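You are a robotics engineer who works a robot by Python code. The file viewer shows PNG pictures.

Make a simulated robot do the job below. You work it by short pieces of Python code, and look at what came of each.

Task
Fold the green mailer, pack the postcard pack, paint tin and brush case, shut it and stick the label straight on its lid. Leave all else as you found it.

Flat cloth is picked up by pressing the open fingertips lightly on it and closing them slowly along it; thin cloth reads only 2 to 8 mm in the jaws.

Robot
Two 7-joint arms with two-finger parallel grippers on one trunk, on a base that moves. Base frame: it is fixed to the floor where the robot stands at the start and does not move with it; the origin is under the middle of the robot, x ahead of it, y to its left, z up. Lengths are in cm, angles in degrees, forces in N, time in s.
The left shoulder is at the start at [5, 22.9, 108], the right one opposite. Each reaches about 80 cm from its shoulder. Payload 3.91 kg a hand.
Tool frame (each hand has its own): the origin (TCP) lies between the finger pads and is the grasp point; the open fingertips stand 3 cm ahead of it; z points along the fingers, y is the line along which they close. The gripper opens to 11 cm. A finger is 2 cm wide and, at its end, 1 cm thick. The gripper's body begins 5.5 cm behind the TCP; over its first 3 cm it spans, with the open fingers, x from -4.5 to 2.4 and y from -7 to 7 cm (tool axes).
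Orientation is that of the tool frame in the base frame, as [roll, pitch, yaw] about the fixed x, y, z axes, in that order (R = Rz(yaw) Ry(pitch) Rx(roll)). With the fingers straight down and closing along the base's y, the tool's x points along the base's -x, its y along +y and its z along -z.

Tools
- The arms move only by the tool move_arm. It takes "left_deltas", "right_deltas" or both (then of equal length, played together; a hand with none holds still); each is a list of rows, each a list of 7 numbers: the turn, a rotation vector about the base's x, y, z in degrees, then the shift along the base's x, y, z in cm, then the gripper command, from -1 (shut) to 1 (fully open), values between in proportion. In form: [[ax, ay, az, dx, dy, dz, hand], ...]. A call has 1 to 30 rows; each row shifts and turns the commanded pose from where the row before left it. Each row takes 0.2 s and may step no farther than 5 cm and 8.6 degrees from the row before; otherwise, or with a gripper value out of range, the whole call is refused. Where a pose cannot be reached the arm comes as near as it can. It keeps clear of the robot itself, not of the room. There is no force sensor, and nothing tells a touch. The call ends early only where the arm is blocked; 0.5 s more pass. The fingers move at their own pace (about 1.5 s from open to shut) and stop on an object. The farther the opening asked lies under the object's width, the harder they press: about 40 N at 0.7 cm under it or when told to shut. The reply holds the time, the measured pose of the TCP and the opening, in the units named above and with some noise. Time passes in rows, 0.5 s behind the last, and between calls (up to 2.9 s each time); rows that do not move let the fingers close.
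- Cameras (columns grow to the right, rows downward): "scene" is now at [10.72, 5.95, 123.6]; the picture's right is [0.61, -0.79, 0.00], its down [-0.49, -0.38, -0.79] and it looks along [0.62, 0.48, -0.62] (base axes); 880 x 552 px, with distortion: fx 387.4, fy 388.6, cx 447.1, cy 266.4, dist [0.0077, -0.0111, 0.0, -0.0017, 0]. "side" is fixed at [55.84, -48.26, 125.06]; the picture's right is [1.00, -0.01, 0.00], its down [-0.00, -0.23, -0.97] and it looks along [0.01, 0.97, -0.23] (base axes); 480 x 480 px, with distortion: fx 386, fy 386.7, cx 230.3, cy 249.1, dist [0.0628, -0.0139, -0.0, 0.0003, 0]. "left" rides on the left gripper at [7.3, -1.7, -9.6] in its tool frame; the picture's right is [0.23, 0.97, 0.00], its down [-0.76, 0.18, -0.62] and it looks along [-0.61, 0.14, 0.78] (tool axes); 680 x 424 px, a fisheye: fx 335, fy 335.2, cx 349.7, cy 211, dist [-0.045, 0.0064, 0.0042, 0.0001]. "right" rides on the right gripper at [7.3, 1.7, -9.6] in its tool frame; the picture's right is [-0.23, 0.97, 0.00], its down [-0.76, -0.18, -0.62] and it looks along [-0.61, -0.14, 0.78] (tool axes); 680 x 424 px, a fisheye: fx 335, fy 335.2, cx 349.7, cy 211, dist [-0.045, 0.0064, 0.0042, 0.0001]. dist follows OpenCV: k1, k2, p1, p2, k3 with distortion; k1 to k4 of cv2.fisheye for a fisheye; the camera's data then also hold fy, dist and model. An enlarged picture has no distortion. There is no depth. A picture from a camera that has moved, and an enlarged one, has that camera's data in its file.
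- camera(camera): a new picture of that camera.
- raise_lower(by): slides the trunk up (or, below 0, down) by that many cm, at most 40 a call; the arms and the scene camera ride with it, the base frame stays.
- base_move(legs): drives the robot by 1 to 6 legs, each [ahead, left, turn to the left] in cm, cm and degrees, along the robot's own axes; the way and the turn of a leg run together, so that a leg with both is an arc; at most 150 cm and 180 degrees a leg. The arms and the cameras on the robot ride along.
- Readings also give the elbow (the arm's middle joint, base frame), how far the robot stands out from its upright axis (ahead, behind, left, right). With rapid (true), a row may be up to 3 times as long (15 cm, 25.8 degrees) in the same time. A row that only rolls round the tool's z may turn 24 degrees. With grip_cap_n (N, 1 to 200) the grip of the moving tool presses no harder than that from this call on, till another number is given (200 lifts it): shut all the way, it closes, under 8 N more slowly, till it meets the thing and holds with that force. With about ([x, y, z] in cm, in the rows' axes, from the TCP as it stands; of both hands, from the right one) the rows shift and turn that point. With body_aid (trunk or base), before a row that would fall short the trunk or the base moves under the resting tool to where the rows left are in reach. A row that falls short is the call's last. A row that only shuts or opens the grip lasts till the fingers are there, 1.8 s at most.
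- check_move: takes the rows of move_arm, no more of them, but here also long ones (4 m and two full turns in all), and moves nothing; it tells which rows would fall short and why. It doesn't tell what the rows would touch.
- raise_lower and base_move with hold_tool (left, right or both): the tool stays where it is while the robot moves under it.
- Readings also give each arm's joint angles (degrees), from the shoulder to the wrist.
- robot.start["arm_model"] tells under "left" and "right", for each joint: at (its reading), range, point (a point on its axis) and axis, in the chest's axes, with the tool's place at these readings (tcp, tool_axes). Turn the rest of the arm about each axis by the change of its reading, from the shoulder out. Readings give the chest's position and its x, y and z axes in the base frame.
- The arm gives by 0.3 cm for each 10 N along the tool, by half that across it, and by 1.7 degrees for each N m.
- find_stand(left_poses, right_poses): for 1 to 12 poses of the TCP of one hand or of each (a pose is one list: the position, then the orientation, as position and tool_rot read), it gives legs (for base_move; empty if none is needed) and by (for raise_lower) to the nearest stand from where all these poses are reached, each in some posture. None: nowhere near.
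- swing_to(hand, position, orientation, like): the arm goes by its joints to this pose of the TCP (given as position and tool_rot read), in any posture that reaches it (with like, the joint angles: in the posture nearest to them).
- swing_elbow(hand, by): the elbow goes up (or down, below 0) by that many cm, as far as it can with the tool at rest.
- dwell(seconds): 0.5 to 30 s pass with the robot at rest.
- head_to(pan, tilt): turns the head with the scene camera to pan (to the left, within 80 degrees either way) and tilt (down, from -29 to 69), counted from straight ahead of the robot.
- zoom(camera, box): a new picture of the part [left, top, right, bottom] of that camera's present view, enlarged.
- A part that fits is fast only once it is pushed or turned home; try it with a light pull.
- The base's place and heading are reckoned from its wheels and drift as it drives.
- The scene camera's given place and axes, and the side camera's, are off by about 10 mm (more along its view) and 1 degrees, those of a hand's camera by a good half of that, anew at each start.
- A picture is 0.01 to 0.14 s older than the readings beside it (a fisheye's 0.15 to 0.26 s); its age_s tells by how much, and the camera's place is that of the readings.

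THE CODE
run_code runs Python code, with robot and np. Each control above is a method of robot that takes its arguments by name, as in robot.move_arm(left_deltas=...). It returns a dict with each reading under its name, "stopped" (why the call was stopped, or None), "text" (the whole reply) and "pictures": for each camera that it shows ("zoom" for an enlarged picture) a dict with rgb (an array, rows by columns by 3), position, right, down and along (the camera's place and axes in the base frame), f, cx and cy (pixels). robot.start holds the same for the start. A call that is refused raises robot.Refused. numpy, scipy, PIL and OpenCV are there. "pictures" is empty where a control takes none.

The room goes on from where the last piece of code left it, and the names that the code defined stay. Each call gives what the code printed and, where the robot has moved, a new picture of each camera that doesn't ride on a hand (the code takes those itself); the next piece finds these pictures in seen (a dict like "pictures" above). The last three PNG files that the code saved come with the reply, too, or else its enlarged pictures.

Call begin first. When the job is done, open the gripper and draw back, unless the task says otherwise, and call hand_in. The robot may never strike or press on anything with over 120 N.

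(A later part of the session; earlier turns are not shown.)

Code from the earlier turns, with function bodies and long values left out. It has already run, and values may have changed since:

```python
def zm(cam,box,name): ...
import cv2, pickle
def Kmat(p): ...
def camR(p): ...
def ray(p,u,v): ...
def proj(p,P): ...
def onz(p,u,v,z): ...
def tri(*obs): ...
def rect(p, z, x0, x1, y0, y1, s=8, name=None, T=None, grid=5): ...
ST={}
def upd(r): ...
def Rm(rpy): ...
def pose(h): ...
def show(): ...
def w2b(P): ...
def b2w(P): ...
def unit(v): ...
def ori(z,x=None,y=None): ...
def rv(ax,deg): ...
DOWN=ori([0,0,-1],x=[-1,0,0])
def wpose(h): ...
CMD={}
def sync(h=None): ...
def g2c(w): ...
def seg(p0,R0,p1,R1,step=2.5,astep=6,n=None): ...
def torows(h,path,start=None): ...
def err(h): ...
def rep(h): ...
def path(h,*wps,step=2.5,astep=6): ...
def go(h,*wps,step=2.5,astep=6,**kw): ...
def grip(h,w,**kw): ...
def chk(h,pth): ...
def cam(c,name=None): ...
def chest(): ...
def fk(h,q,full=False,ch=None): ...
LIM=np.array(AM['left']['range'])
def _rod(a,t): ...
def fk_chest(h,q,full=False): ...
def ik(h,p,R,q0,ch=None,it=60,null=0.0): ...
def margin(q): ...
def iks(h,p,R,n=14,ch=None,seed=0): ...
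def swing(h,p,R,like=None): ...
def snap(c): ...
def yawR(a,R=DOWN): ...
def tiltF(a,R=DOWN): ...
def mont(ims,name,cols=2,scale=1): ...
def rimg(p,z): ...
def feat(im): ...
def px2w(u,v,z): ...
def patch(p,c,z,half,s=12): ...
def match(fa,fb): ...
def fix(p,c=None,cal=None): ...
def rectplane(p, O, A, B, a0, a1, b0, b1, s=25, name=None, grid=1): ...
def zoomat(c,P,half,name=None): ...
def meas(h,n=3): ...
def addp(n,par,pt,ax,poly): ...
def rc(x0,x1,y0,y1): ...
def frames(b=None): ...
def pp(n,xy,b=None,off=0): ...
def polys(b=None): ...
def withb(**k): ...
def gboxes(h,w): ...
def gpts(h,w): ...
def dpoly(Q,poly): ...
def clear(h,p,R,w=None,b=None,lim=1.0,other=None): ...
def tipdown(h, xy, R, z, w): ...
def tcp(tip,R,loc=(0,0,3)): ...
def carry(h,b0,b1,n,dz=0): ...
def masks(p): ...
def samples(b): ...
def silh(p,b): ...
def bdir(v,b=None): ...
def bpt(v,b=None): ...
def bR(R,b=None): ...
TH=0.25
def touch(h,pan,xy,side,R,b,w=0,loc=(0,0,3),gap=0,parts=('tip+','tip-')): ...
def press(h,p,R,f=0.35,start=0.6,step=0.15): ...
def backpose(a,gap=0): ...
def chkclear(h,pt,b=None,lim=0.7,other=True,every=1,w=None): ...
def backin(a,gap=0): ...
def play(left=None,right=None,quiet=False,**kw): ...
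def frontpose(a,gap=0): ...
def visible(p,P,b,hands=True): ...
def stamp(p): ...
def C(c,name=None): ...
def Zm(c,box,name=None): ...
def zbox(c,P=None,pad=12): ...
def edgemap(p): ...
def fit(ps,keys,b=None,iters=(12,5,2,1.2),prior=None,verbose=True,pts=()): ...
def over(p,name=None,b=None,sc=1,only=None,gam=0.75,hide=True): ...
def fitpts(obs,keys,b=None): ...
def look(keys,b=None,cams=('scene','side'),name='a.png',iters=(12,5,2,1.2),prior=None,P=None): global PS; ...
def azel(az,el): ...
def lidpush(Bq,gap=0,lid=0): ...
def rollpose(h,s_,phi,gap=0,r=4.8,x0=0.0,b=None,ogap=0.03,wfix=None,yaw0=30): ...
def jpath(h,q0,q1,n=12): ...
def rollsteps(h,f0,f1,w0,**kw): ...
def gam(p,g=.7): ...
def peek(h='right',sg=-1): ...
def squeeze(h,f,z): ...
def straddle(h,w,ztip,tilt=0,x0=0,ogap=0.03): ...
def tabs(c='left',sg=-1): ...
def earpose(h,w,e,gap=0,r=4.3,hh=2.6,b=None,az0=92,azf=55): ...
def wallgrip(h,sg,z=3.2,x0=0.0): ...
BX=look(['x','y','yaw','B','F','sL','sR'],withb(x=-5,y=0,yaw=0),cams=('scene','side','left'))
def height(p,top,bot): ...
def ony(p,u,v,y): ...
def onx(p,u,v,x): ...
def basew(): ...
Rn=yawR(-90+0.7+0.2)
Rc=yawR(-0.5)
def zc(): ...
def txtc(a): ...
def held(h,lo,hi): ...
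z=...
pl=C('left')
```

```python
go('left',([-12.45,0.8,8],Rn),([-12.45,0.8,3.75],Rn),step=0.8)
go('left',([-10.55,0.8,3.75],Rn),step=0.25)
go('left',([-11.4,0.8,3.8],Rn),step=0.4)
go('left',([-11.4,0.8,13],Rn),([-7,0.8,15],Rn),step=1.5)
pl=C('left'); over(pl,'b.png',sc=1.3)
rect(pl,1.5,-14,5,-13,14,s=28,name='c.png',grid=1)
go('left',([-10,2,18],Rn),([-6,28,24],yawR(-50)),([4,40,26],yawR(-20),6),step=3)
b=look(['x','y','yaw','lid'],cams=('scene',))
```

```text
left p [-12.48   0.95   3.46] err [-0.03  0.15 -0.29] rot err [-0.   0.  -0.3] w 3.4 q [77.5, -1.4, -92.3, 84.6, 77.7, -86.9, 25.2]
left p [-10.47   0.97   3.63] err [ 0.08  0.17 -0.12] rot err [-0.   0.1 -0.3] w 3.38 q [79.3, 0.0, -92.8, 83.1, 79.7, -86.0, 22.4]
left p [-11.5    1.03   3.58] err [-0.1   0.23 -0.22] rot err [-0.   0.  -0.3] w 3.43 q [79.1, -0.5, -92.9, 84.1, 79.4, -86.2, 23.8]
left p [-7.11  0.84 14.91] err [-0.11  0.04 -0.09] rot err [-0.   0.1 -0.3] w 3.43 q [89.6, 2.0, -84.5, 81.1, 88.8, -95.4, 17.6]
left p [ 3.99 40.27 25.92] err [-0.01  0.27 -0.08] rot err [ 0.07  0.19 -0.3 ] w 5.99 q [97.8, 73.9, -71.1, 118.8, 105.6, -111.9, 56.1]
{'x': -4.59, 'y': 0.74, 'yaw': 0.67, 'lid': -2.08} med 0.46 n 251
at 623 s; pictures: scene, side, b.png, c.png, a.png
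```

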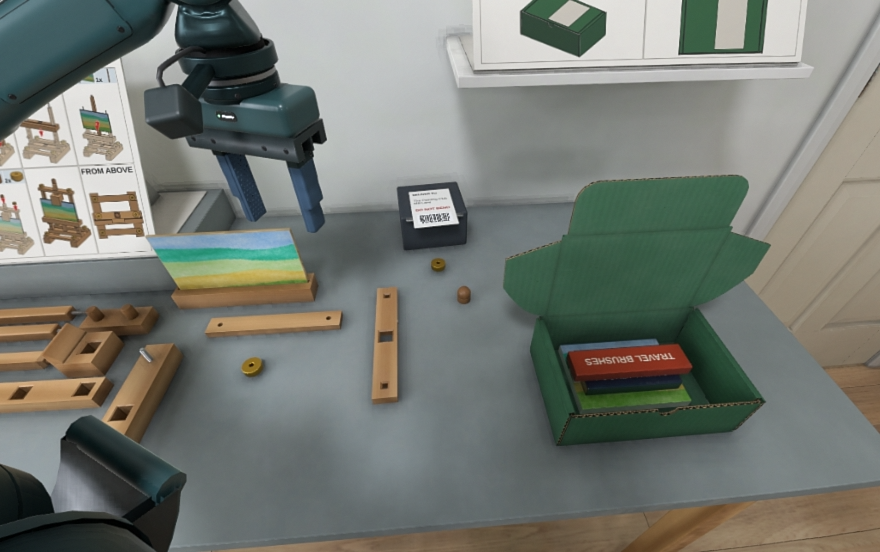

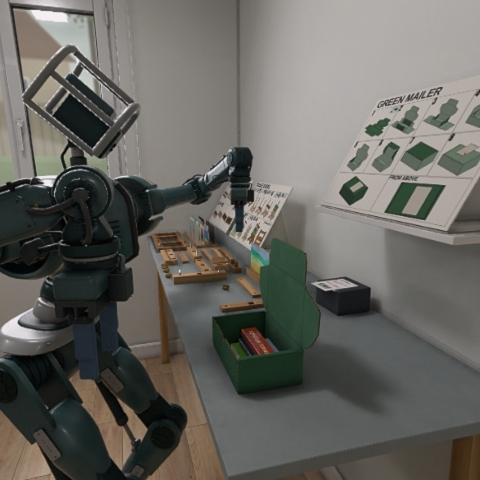

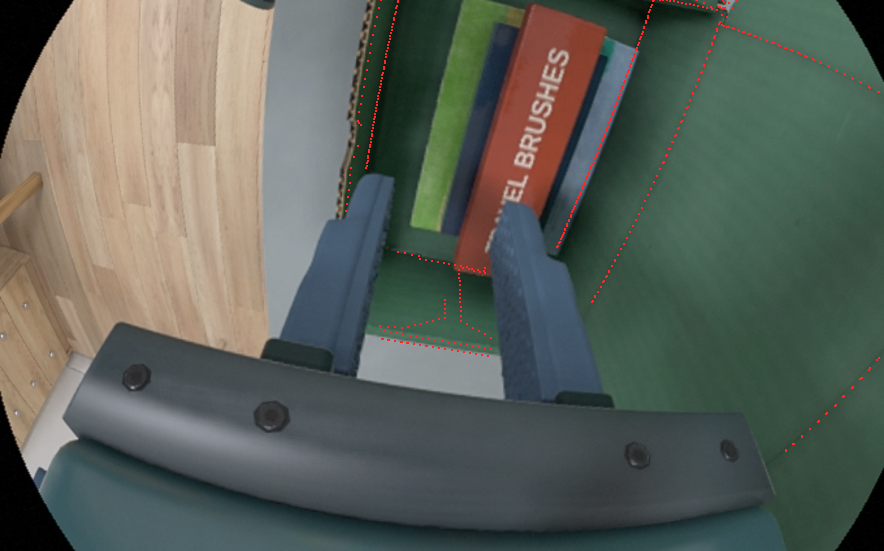

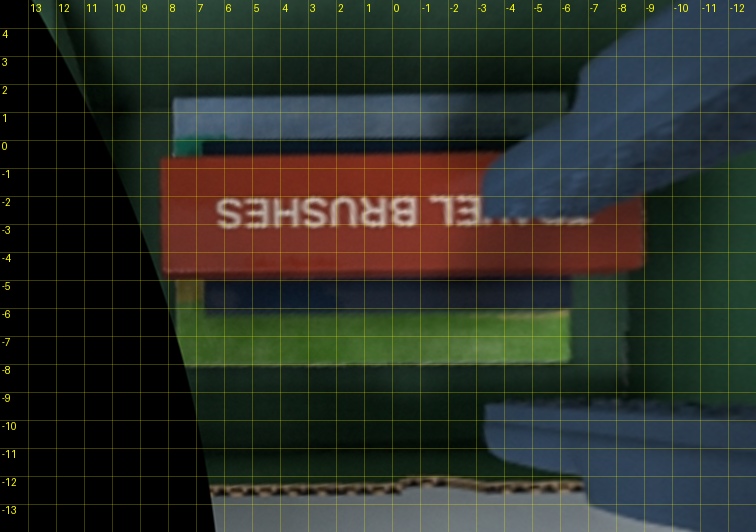

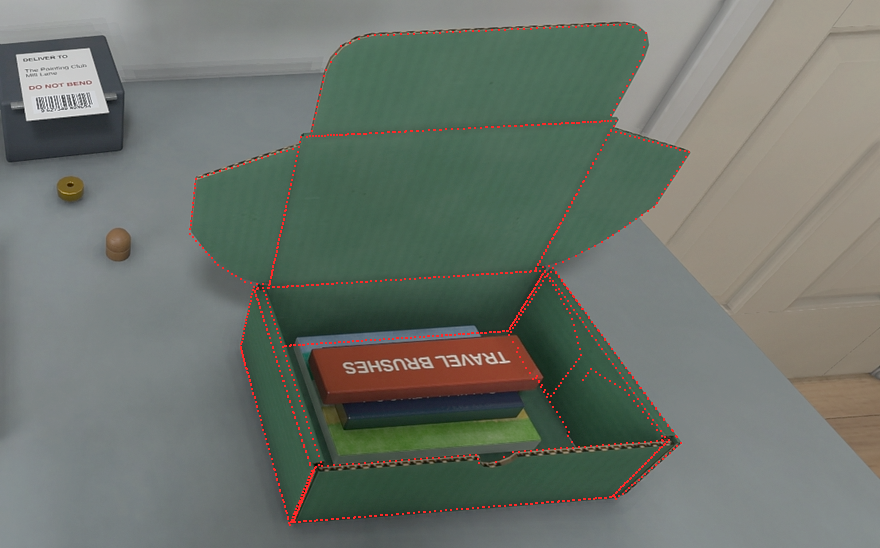

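```python
BX.update(b)
upd(robot.head_to(pan=10,tilt=5))
p=C('scene'); uv=proj(p,[[28,0,45]])[0]; print(uv)
Zm('scene',[uv[0]-190,uv[1]-119,uv[0]+190,uv[1]+119],'a.png')
upd(robot.head_to(pan=25,tilt=42))
zs=zoomat('scene',[28,24,5],60,'b.png'); ZD1=zs
go('left',([12,26,18],DOWN,8),step=3)
zl=zoomat('left',[27,24,6],90,'c.png'); ZD2=zl
```

```text
[469.15 282.63]
left p [11.85 25.93 17.9 ] err [-0.15 -0.07 -0.1 ] rot err [ 0.2 -0.  -0.5] w 8.01 q [92.1, 47.9, -82.1, 95.3, 92.2, -99.4, 75.3]
at 628 s; pictures: scene, side, a.png, b.png, c.png
```

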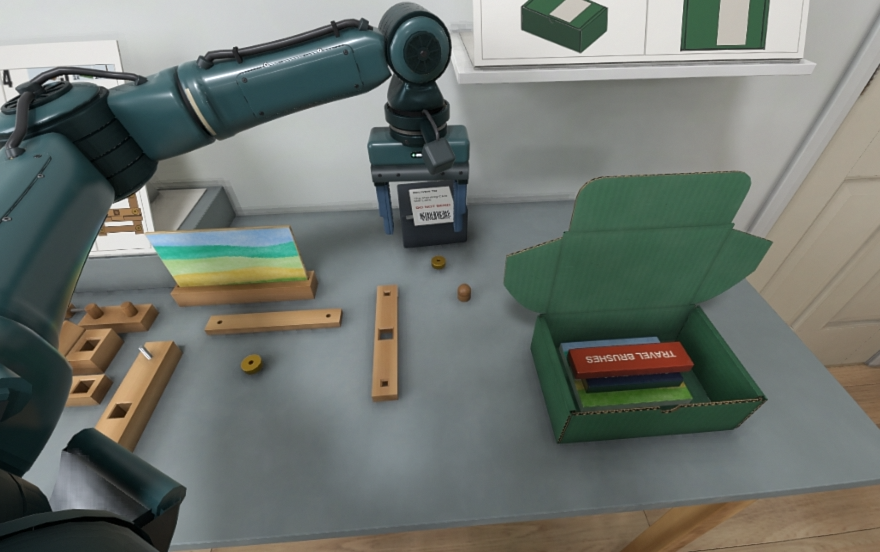

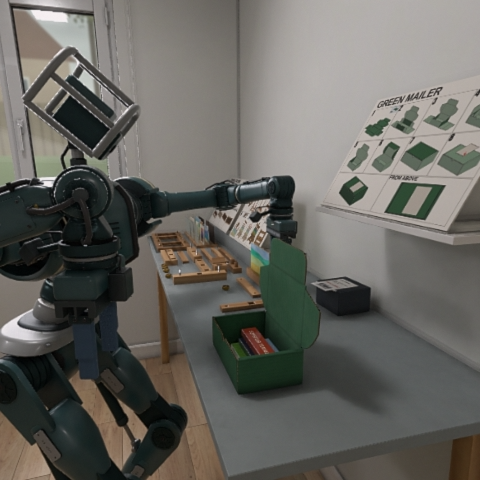

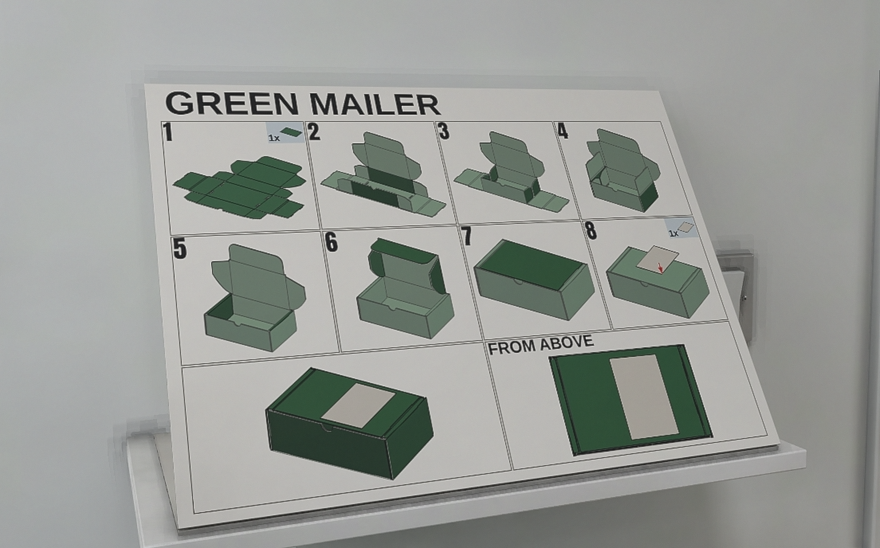

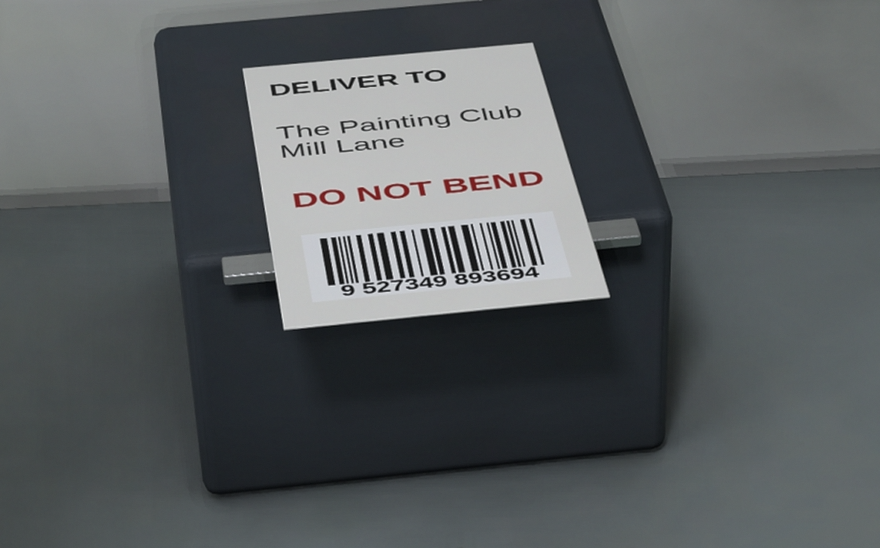

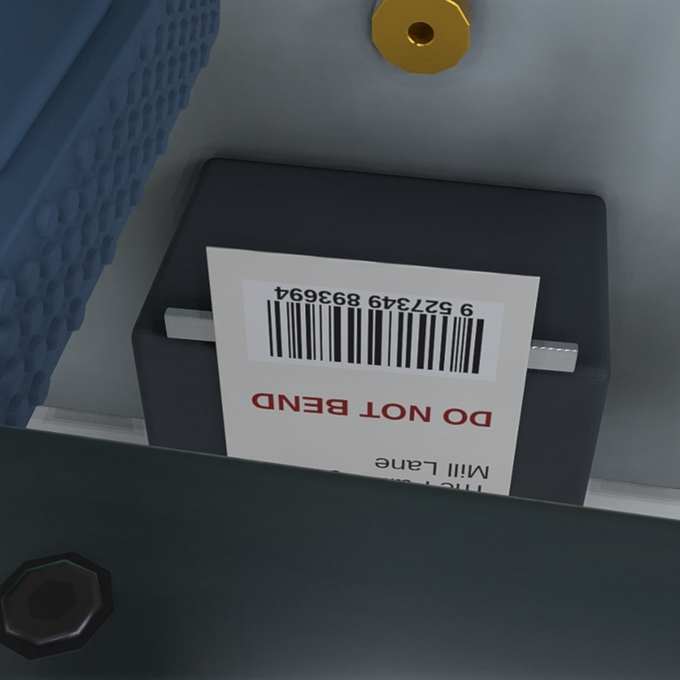

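```python
NL=tri((ZD1,283,330),(ZD2,540,277)); NR=tri((ZD1,610,297),(ZD2,207,247)); print(NL,NR)
print('bar',tri((ZD1,223,258),(ZD2,575,372)),tri((ZD1,636,219),(ZD2,165,337)))
zz=(NL[0][2]+NR[0][2])/2
print([onz(ZD1,*uv,zz) for uv in [(283,330),(610,297),(533,43),(243,68)]])
print('base',onz(ZD1,207,492,0),onz(ZD1,665,445,0), onz(ZD2,208,158,0),onz(ZD2,605,196,0))
go('left',([2,34,26],yawR(-20),6),step=3)
upd(robot.head_to(pan=5,tilt=8))
p=C('scene'); uv=proj(p,[[27,-7,38]])[0]; print(uv)
zb=Zm('scene',[uv[0]-110,uv[1]-69,uv[0]+110,uv[1]+69],'a.png')
upd(robot.head_to(pan=25,tilt=42))
```

```text
(array([23.23, 27.88,  7.1 ]), [0.02, 0.02]) (array([23.86, 20.15,  7.22]), [0.04, 0.04])
bar (array([26.26, 29.37,  7.12]), [0.08, 0.08]) (array([27.21, 19.2 ,  7.12]), [0.09, 0.09])
[array([23.14, 27.86,  7.16]), array([23.9 , 20.18,  7.16]), array([35.35, 21.26,  7.16]), array([34.65, 28.91,  7.16])]
base [26.   30.26  0.  ] [27.09 18.36  0.  ] [27.24 18.4   0.  ] [26.08 30.3   0.  ]
left p [ 2.04 34.19 25.9 ] err [ 0.04  0.19 -0.1 ] rot err [-0.06  0.13 -0.2 ] w 5.97 q [100.6, 63.8, -74.6, 119.2, 107.1, -108.9, 66.9]
[470.8  297.26]
at 633 s; pictures: scene, side, a.png
```

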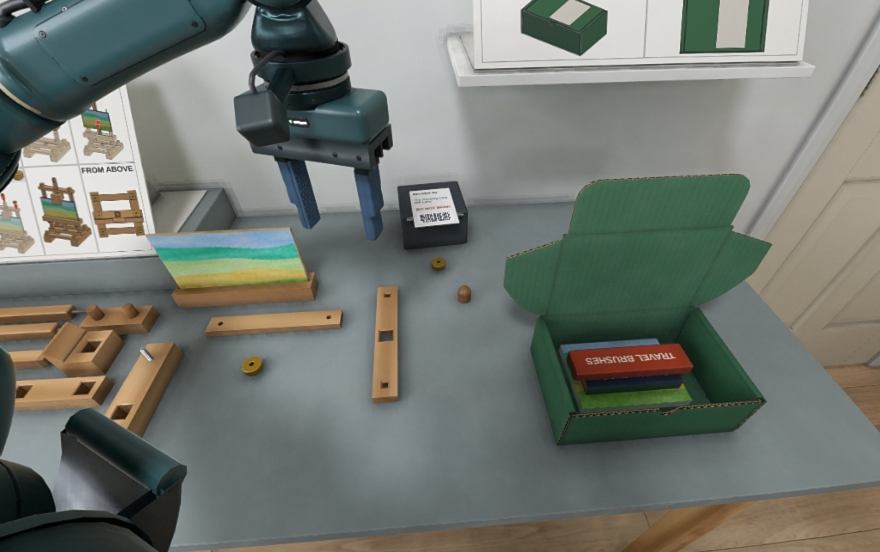

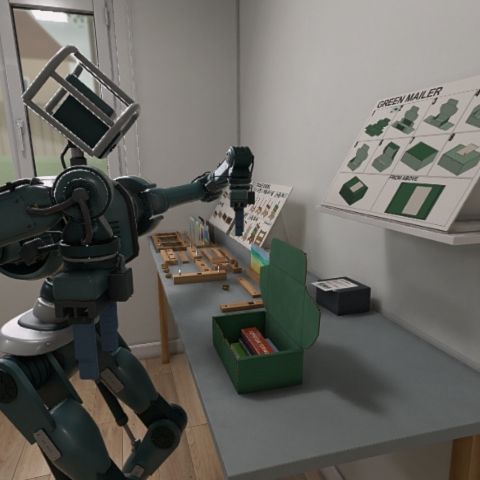

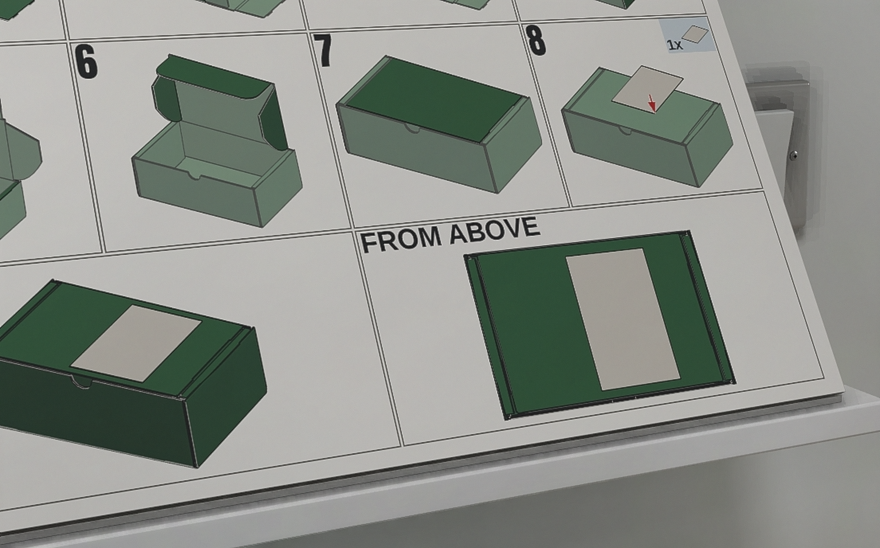

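```python
src=np.float32([(464,255),(690,231),(736,383),(505,420)]); dst=np.float32([(6.8,10.97),(6.8,-10.97),(-6.8,-10.97),(-6.8,10.97)])
Hm=cv2.getPerspectiveTransform(src,dst)
L=cv2.perspectiveTransform(np.float32([[(565,256),(642,248),(680,378),(603,391)]]),Hm)[0]; print(L,L.mean(0))
print(LIM)
```

```text
[[ 5.79  1.86]
 [ 5.75 -5.69]
 [-5.67 -5.72]
 [-5.75  1.74]] [ 0.03 -1.95]
[[ -66.  170.]
 [ -23.  147.]
 [-147.  147.]
 [   2.  144.]
 [-164.  164.]
 [-115.  115.]
 [-172.  172.]]
at 633 s; pictures: none, as the robot has not moved
```

```python
c0,C0=chest(); print(c0,C0)
def holder(h,y,b=None,depth=1.2):
    b=b or BX; Rl,t=frames(b)['lid']
    z=-Rl[:,0]; xx=Rl[:,1]*(1 if h=='left' else -1)
    R=ori(z,x=xx); tip=pp('lid',[26.77-depth,y],b)
    return tip-3*z,R
def pusherR(h,el=30,az=0,b=None):
    sg=1 if h=='left' else -1
    z=bdir(azel(-sg*(90-az),-el),b); return ori(z,x=[0,0,1])
def poses():
    out={'left':[],'right':[]}
    for h in out:
        sg=1 if h=='left' else -1
        out[h].append(holder(h,-sg*4))
        R=pusherR(h); f='fL' if sg>0 else 'fR'
        for a in (0,70,140):
            out[h].append((touch(h,f,[22.3,sg*14.5],-1,R,withb(**{f:a})),R))
    p,R=holder('left',2,depth=-2.0); cpt=pp('lid',[26.77,2]); ax=-frames()['lid'][0][:,1]
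    for a in (50,105):
        Q=rv(ax,a); out['left'].append((cpt+Q.apply(p-cpt),Q*R))
    out['left'].append((np.array([-7,3,13.]),tiltF(25,yawR(-90))))
    out['right'].append((bpt([8.5,-5.5,5.5]),pusherR('right',20)))
    return out
PZ=poses()
for bx,dz in [(-50,0),(-50,8),(-45,8),(-55,8),(-48,14)]:
    ch=(np.array([bx-0.2,0.8,c0[2]+dz]),np.eye(3))
    for h in PZ:
        q=np.array([85,40,-85,90,85,-90,10.]); ms=[]
        for p,R in PZ[h]:
            so=iks(h,p,R,n=6,ch=ch); ms.append(round(so[0][0]) if so else None)
        print(bx,dz,h,ms)
```

```text
[-42.41  27.65  31.16] [[ 0.88  0.47  0.  ]
 [-0.47  0.88  0.  ]
 [ 0.    0.    1.  ]]
-50 0 left [18, 46, 45, 48, 32, 29, 30]
-50 0 right [18, 39, 44, 47, 55]
-50 8 left [20, 48, 47, 53, 19, 33, 31]
-50 8 right [20, 46, 46, 54, 48]
-45 8 left [18, 45, 41, 40, 22, 32, 21]
-45 8 right [19, 44, 43, 41, 56]
-55 8 left [7, 42, 52, 59, 16, 32, 33]
-55 8 right [7, 40, 49, 57, 18]
-48 14 left [23, 50, 54, 53, 19, 34, 19]
-48 14 right [23, 49, 55, 55, 43]
at 633 s; pictures: none, as the robot has not moved
```

```python
bw=basew()
r=upd(robot.base_move(legs=[[0,0,float(-bw[2]+0.5)],[float(-50-bw[0]),float(1.2-bw[1]),0]])); print(r['stopped'],r['t']); 
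r=upd(robot.raise_lower(by=4)); sync(); rep('left'); rep('right'); print(basew())
upd(robot.head_to(pan=0,tilt=42))
b=look(['x','y','yaw','lid'],cams=('scene',)); 
bs=look(['x','y','yaw','lid'],cams=('side',),name='b.png')
```

```text
None 637.1
left p [-13.9   27.07  29.83] err [0. 0. 0.] rot err [0. 0. 0.] w 5.97 q [100.3, 63.5, -74.3, 119.0, 107.0, -109.1, 67.0]
right p [-17.85 -42.53  25.91] err [0. 0. 0.] rot err [0. 0. 0.] w 6.01 q [105.5, 91.8, -86.0, 117.0, 98.6, -107.7, 16.0]
[-50.04   0.23  -0.1 ]
{'x': -4.94, 'y': 0.27, 'yaw': 0.18, 'lid': -2.0} med 0.37 n 254
{'x': -4.9, 'y': -0.13, 'yaw': 0.01, 'lid': -1.03} med 0.25 n 143
at 640 s; pictures: scene, side, a.png, b.png
```

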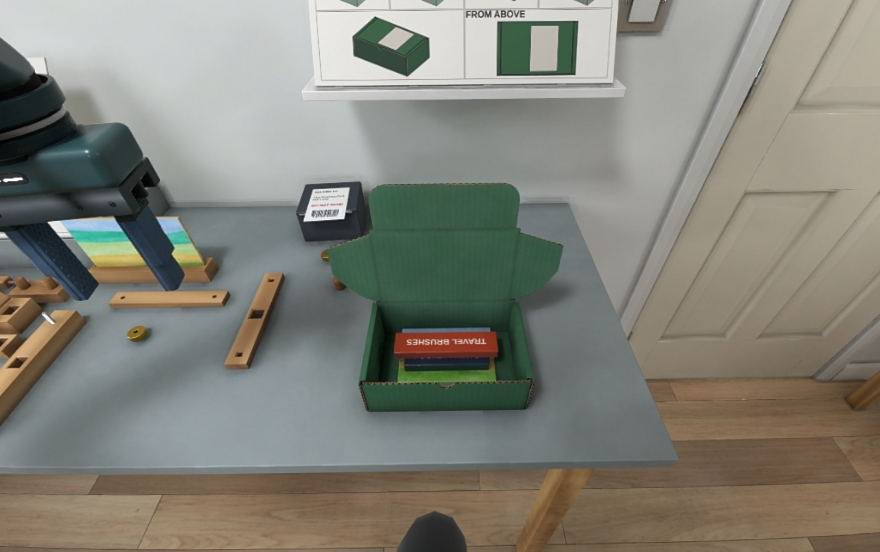

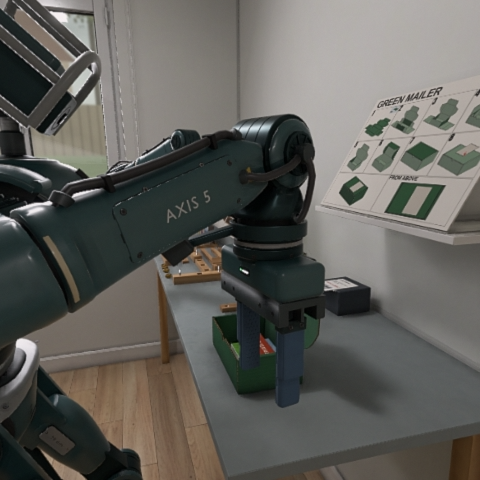

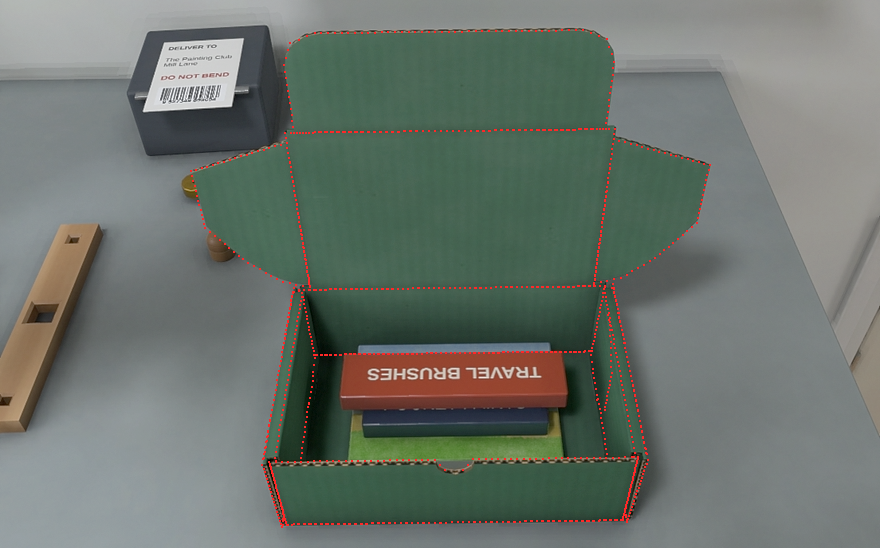

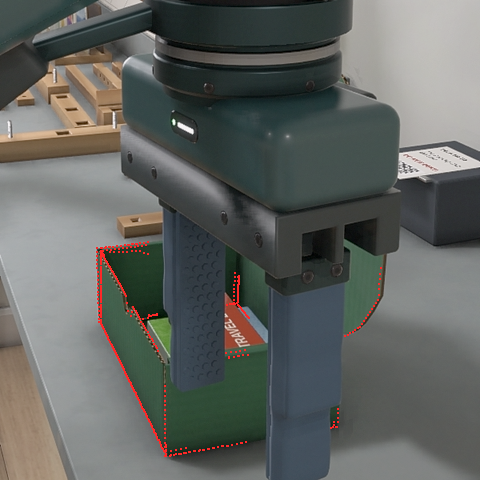

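```python
BX.update(x=-4.93,y=0.2,yaw=0.15,lid=-1.7)
ph,Rh=holder('right',4)
up=Rh.apply([0,0,-1])
pt=path('right',([-8,-30,25],yawR(45),5),(ph+up*2.5+[0,-24,0],Rh),(ph+up*2.5,Rh),step=3)
chkclear('right',pt)
RL=pusherR('left'); pL0=touch('left','fL',[22.3,14.5],-1,RL,BX,gap=0.8)
ptl=path('left',([-6,28,24],yawR(-50),0),(pL0+[0,7,3],RL),step=3)
chkclear('left',ptl); print(ph,pL0)
```

```text
clear: {} | every row is in reach
clear: {} | every row is in reach
[ 2.6   4.22 22.01] [ 4.3  17.32 17.14]
at 640 s; pictures: scene, side
```

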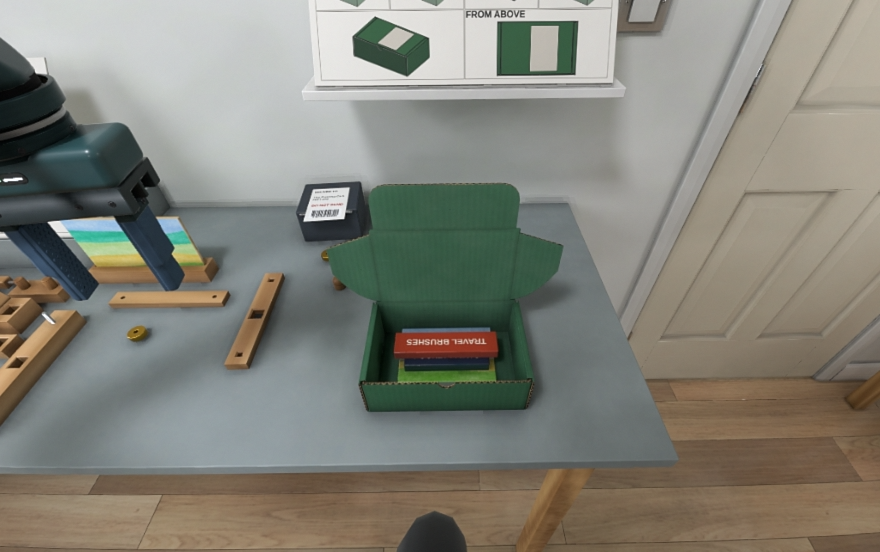

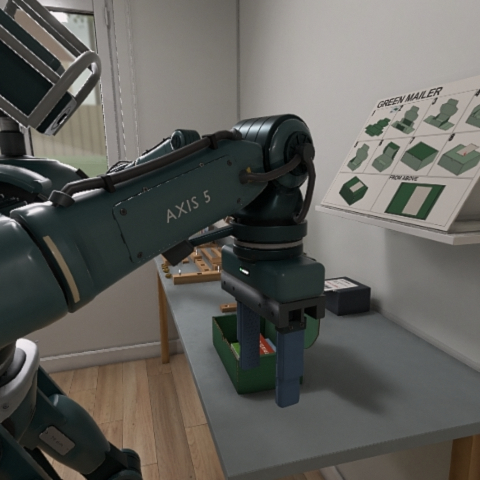

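```python
play(right=pt,left=ptl)
b=look(['x','lid','tuck'],cams=('right','side'))
print(b2w(ST['left_elbow']),b2w(ST['right_elbow']))
```

```text
left p [ 4.3  24.18 20.29] err [-0.   -0.14  0.15] rot err [-0.2   0.25 -0.08] w 0.01 q [73.2, 51.4, -72.3, 67.9, 138.0, -77.2, 97.8]
right p [ 2.62  4.16 24.61] err [-0.11 -0.06  0.11] rot err [ 0.1   0.07 -0.15] w 5.03 q [97.6, -1.5, -86.5, 54.4, 96.8, -98.7, -33.2]
{'x': -4.88, 'lid': -2.33, 'tuck': 1.83} med 0.46 n 345
[-25.21  46.44  30.13] [-14.5  -19.66  39.63]
at 647 s; pictures: scene, side, a.png
```

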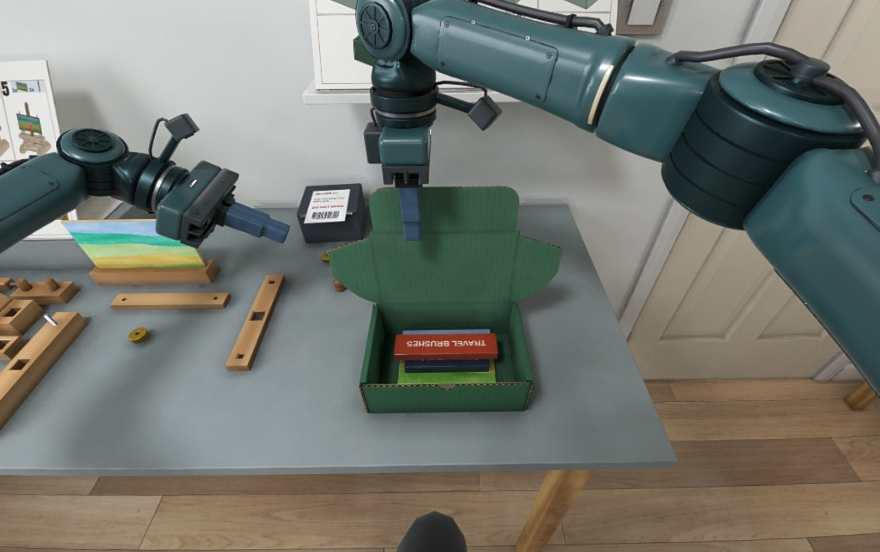

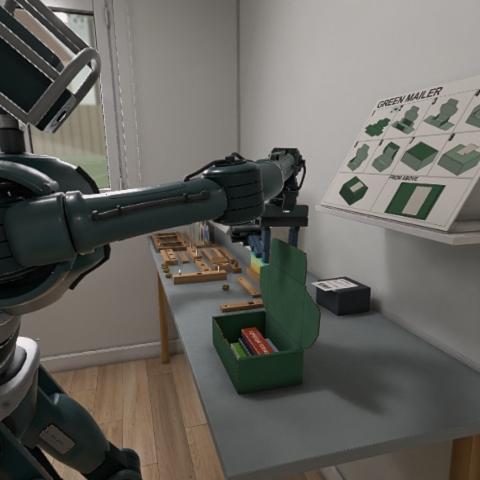

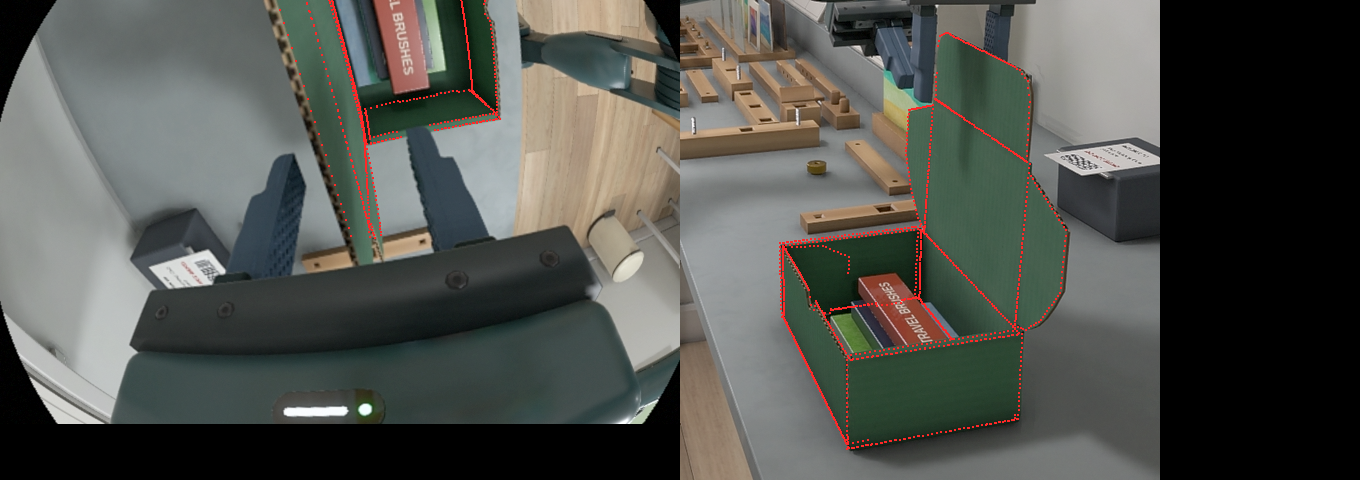

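```python
BX.update(x=-4.9,lid=-1.9)
ph,Rh=holder('right',4)
go('right',(ph,Rh,1.6),step=0.8)
grip('right',0,grip_cap_n=40)
def flappath(h,R,a0,a1,d=4.6,s=22.3,st=6,b=None):
    sg=1 if h=='left' else -1; f='fL' if sg>0 else 'fR'; b=dict(b or BX); out=[]
    n=max(1,int(np.ceil(abs(a1-a0)/st)))
    for a in np.linspace(a0,a1,n+1)[1:]:
        b[f]=a
        Rf,t=frames(b)[f]; nrm=-Rf[:,2]
        # tip corner nearest to the flap's outer face is laid on the chosen point
        G=np.concatenate([gpts(h,0)[k] for k in('tip+','tip-')]); G=G[G[:,2]>2.99]@R.as_matrix().T
        dd=G@nrm; wgt=np.exp(-(dd-dd.min())/0.25); c=(G*wgt[:,None]).sum(0)/wgt.sum()
        p=pp(f,[s,sg*(9.8+d)],b)-c
        p=p+nrm*(TH/2-((G+p-pp(f,[s,sg*(9.8+d)],b))@nrm).min())
        out.append((p,R))
    return out
fp=flappath('left',RL,-8,70)
pre=path('left',(fp[0][0]+[0.6,6,2],RL),(fp[0][0]+[0.6,0,0],RL),step=1.5)
chkclear('left',pre,lim=0.4)
play(left=pre)
play(left=fp)
b=look(['x','y','yaw','lid','fL'],b=withb(fL=68),cams=('scene','side'))
rep('right')
```

```text
right p [ 2.54  4.12 22.01] err [-0.14 -0.1   0.01] rot err [ 0.   -0.13 -0.05] w 1.58 q [95.0, -0.9, -87.3, 56.1, 95.2, -96.6, -32.5]
right p [ 2.54  4.12 21.99] err [-0.14 -0.1  -0.01] rot err [-0.2  -0.23 -0.15] w 0.25 q [94.9, -0.9, -87.3, 56.3, 95.1, -96.5, -32.4]
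clear: {} | every row is in reach
left p [ 4.29 17.04 17.37] err [ 0.06 -0.19  0.19] rot err [-0.1  0.2 -0.3] w 0.01 q [71.9, 46.9, -75.9, 73.6, 136.5, -66.7, 101.0]
left p [-1.35 14.83 17.12] err [ 0.02 -0.12  0.2 ] rot err [0.1  0.1  0.08] w 0.01 q [68.9, 54.2, -76.1, 91.3, 133.8, -57.6, 107.1]
{'x': -5.04, 'y': 0.16, 'yaw': 0.72, 'lid': -1.55, 'fL': 68.66} med 0.61 n 496
right p [ 2.52  4.12 21.99] err [-0.16 -0.1  -0.01] rot err [-0.1  -0.13  0.35] w 0.25 q [95.2, -0.9, -87.2, 56.1, 95.3, -96.9, -32.8]
at 654 s; pictures: scene, side, a.png
```

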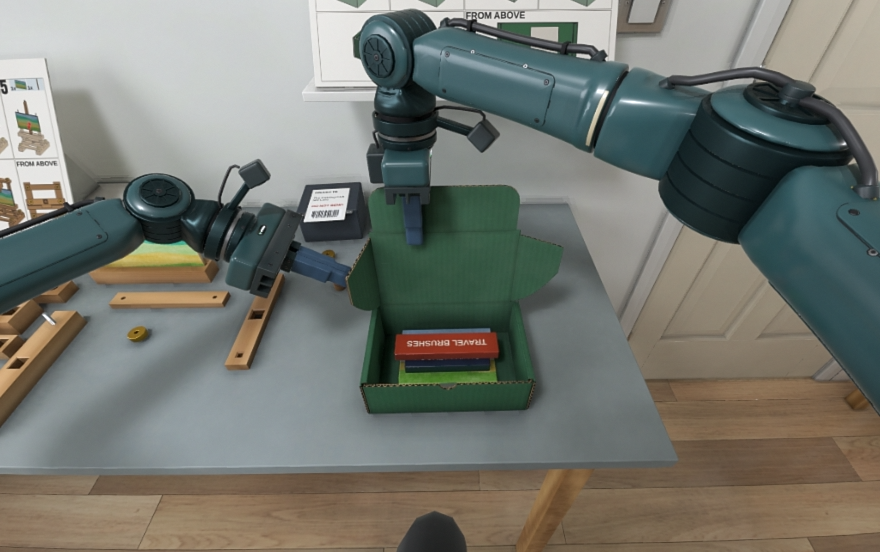

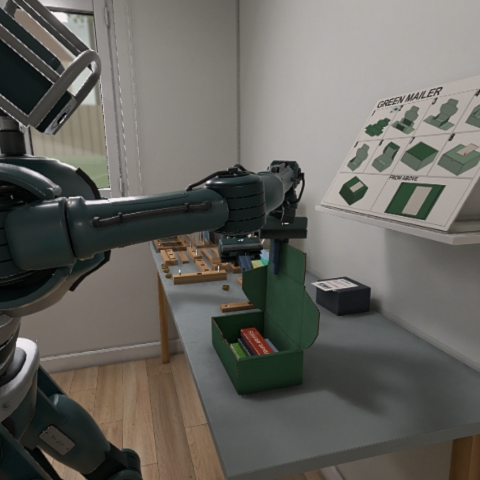

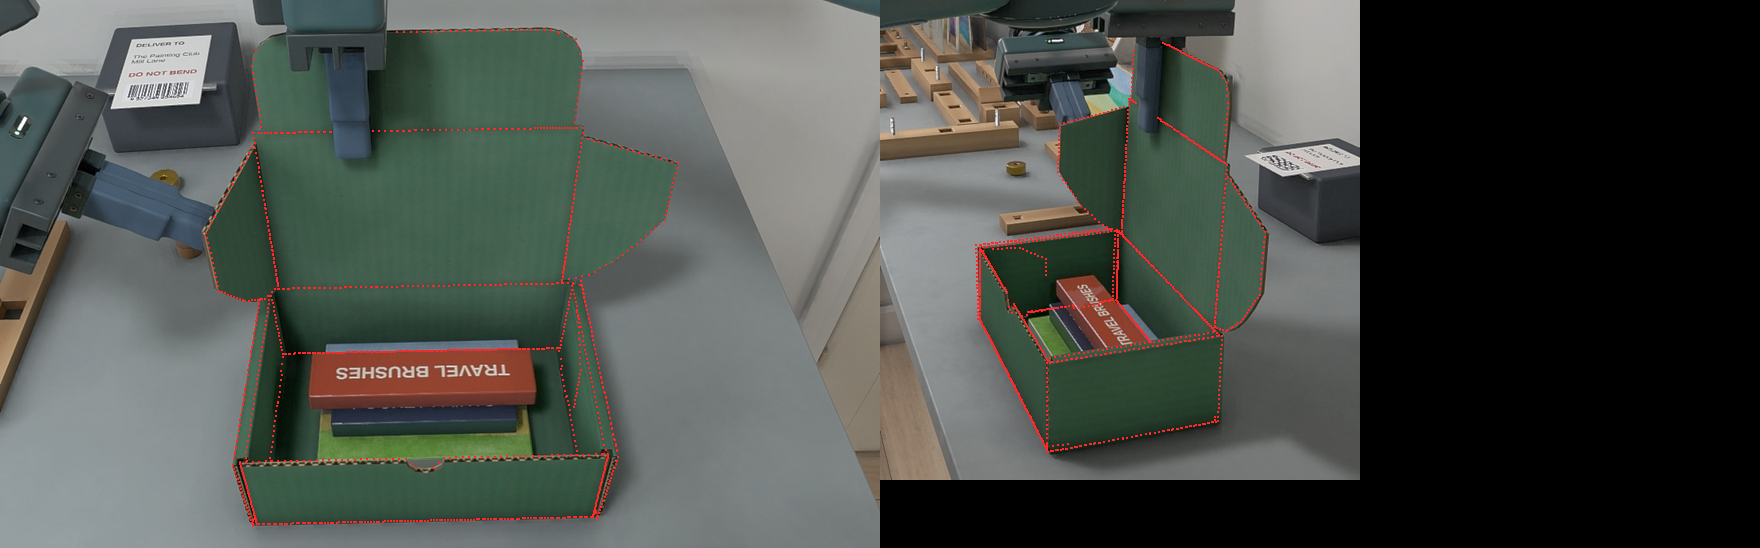

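```python
BX.update(x=-5.0,y=0.18,yaw=0.5,lid=-1.6)
fp=flappath('left',RL,70,131)
chkclear('left',fp,b=withb(fL=131),lim=0.0)
play(left=fp)
b=look(['x','y','yaw','fL'],b=withb(fL=128),cams=('scene',),name='b.png')
play(left=flappath('left',RL,131,70,st=8))
b=look(['x','y','yaw','fL'],b=withb(fL=88),cams=('scene',))
```

```text
clear: {} | every row is in reach
left p [-2.38 10.18 17.15] err [-0.02 -0.03  0.16] rot err [-0.    0.25 -0.18] w 0.01 q [70.5, 50.7, -79.2, 95.7, 130.5, -51.0, 112.9]
{'x': -5.08, 'y': 0.13, 'yaw': 0.61, 'fL': 132.9} med 0.42 n 259
left p [-1.4  14.76 17.09] err [ 0.19 -0.19  0.19] rot err [-0.1  0.2 -0.1] w 0.01 q [68.7, 54.3, -76.2, 91.5, 134.0, -57.5, 106.8]
{'x': -5.06, 'y': 0.22, 'yaw': 0.33, 'fL': 87.38} med 0.42 n 246
at 659 s; pictures: scene, side, b.png, a.png
```

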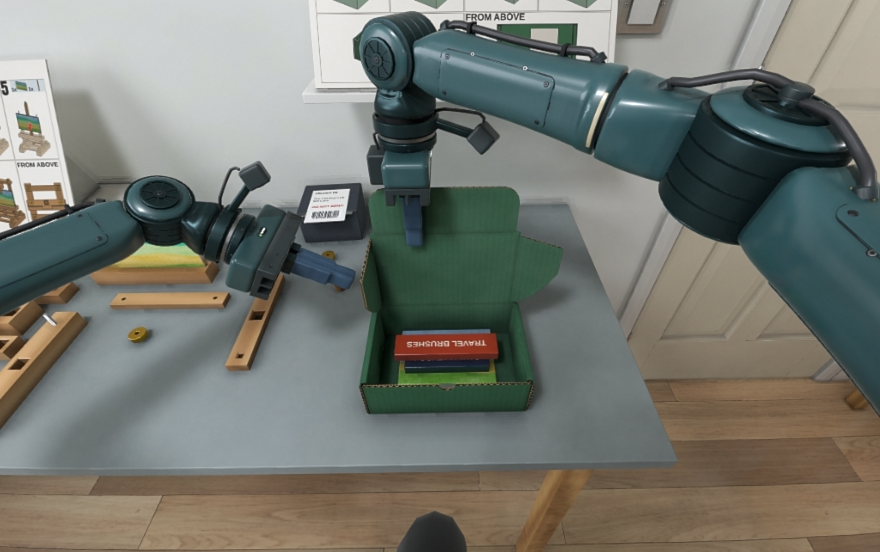

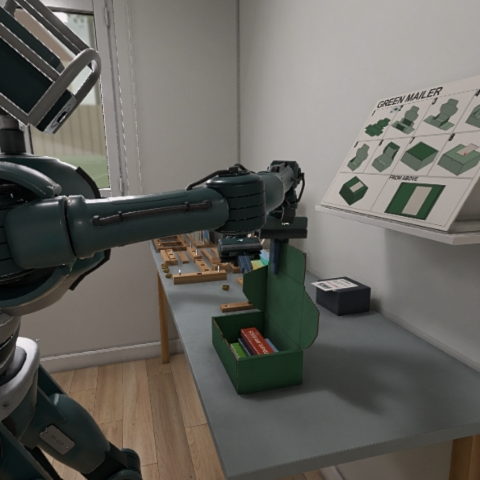

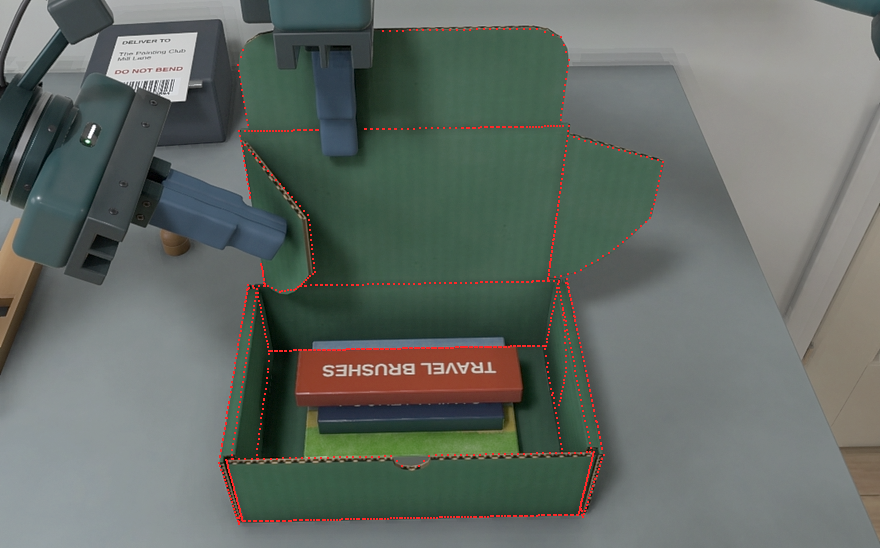

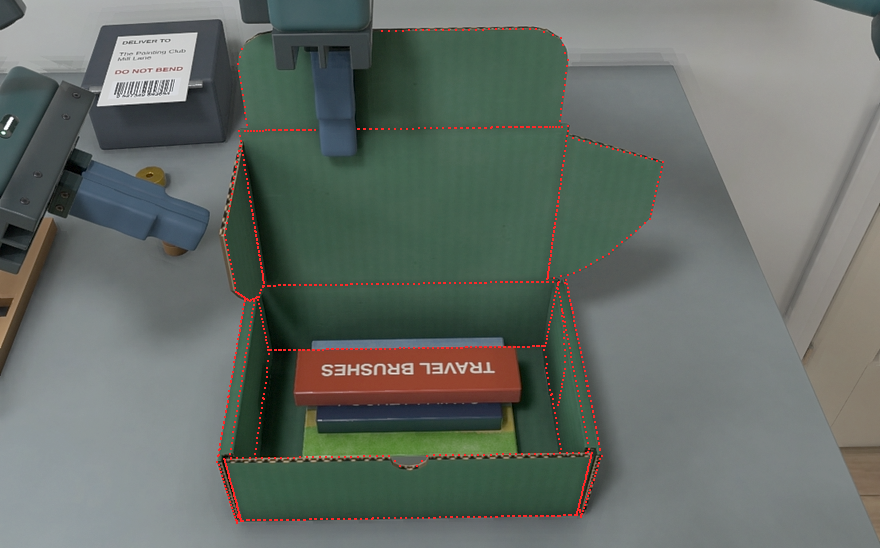

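```python
play(left=flappath('left',RL,70,136.5,st=7))
b=look(['x','y','yaw','fL'],b=withb(fL=137),cams=('scene',),name=None)
play(left=flappath('left',RL,136.5,70,st=8))
b=look(['x','y','yaw','fL'],b=withb(fL=92),cams=('scene',))
```

```text
left p [-2.16  9.73 17.  ] err [-0.06 -0.1  -0.01] rot err [-0.    0.35 -0.26] w 0.01 q [69.6, 49.6, -77.8, 94.9, 129.4, -51.6, 113.8]
{'x': -5.05, 'y': 0.17, 'yaw': 0.27, 'fL': 136.19} med 0.4 n 254
left p [-1.55 14.97 17.02] err [0.04 0.02 0.12] rot err [-0.1  0.2 -0.1] w 0.01 q [68.0, 54.3, -75.8, 91.7, 133.6, -57.4, 106.7]
{'x': -5.04, 'y': 0.23, 'yaw': 0.2, 'fL': 93.22} med 0.44 n 248
at 663 s; pictures: scene, side, a.png
```

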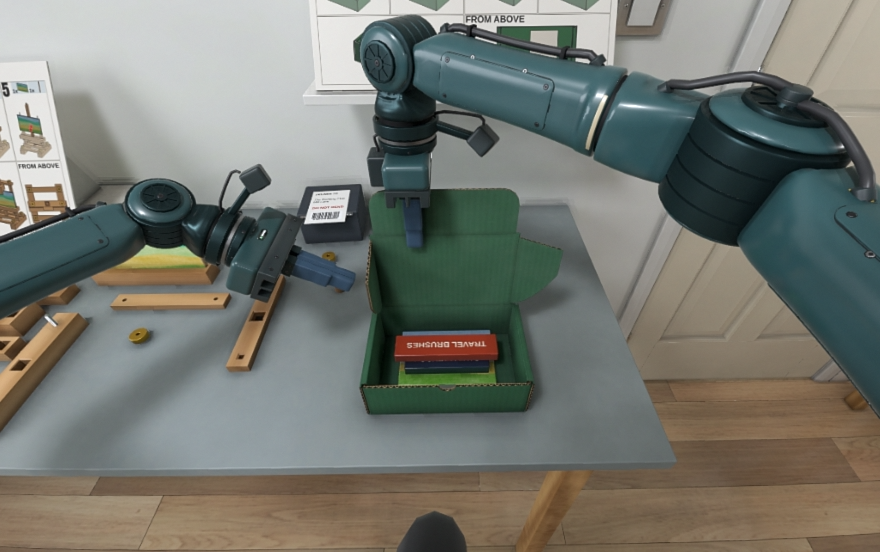

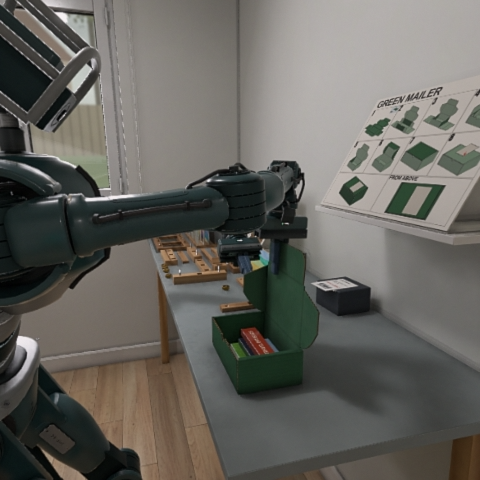

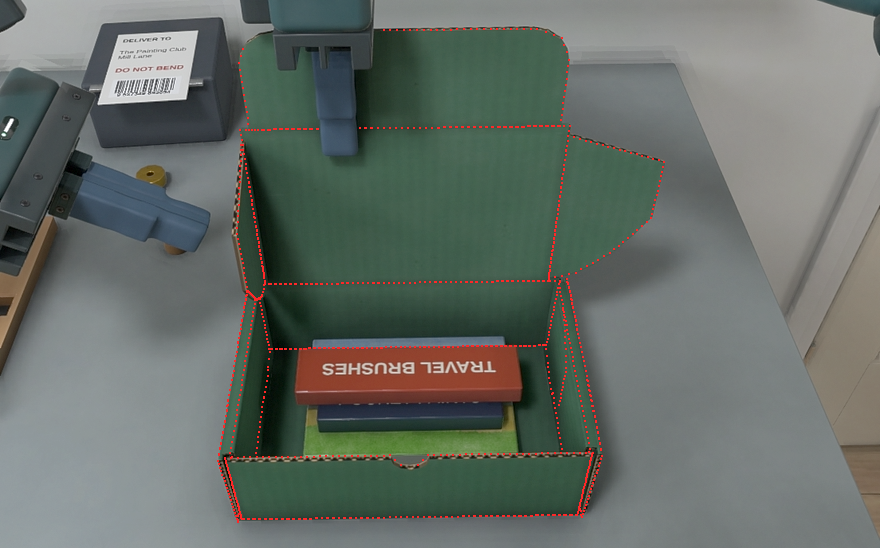

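```python
BX.update(b)
grip('right',5)
RR=pusherR('right'); fpR=flappath('right',RR,-8,70)
ph,Rh=CMD['right']; up=Rh.apply([0,0,-1])
ptr=path('right',(ph+up*2.5,Rh),(ph+up*2.5+[0,-23,0],Rh),(fpR[0][0]+[0.6,-7,3],RR,0),step=2.5)
chkclear('right',ptr)
play(right=ptr)
phl,Rhl=holder('left',-4)
ptl=path('left',(CMD['left'][0]+[0,6,3],RL),(phl+up*2.8+[0,24,0],Rhl,5),(phl+up*2.8,Rhl),step=2.5)
chkclear('left',ptl)
play(left=ptl)
b=look(['x','y','yaw','lid'],cams=('scene','left'))
```

```text
right p [ 2.54  4.08 22.06] err [-0.14 -0.14  0.06] rot err [-0.    0.27  0.05] w 4.99 q [94.7, -1.1, -87.3, 55.6, 95.2, -96.7, -33.0]
clear: {} | every row is in reach
right p [  4.23 -23.86  20.31] err [ 0.08 -0.12  0.12] rot err [0.2  0.1  0.17] w 0.0 q [81.2, 52.9, -86.1, 67.5, 146.7, -75.1, 92.9]
clear: {} | every row is in reach
left p [ 2.51 -3.99 25.02] err [-0.13 -0.25  0.22] rot err [ 0.1  -0.03  0.4 ] w 5.01 q [99.0, -3.2, -88.3, 52.7, 98.7, -97.9, -32.8]
{'x': -5.02, 'y': 0.27, 'yaw': 0.32, 'lid': -1.13} med 0.46 n 339
at 683 s; pictures: scene, side, a.png
```

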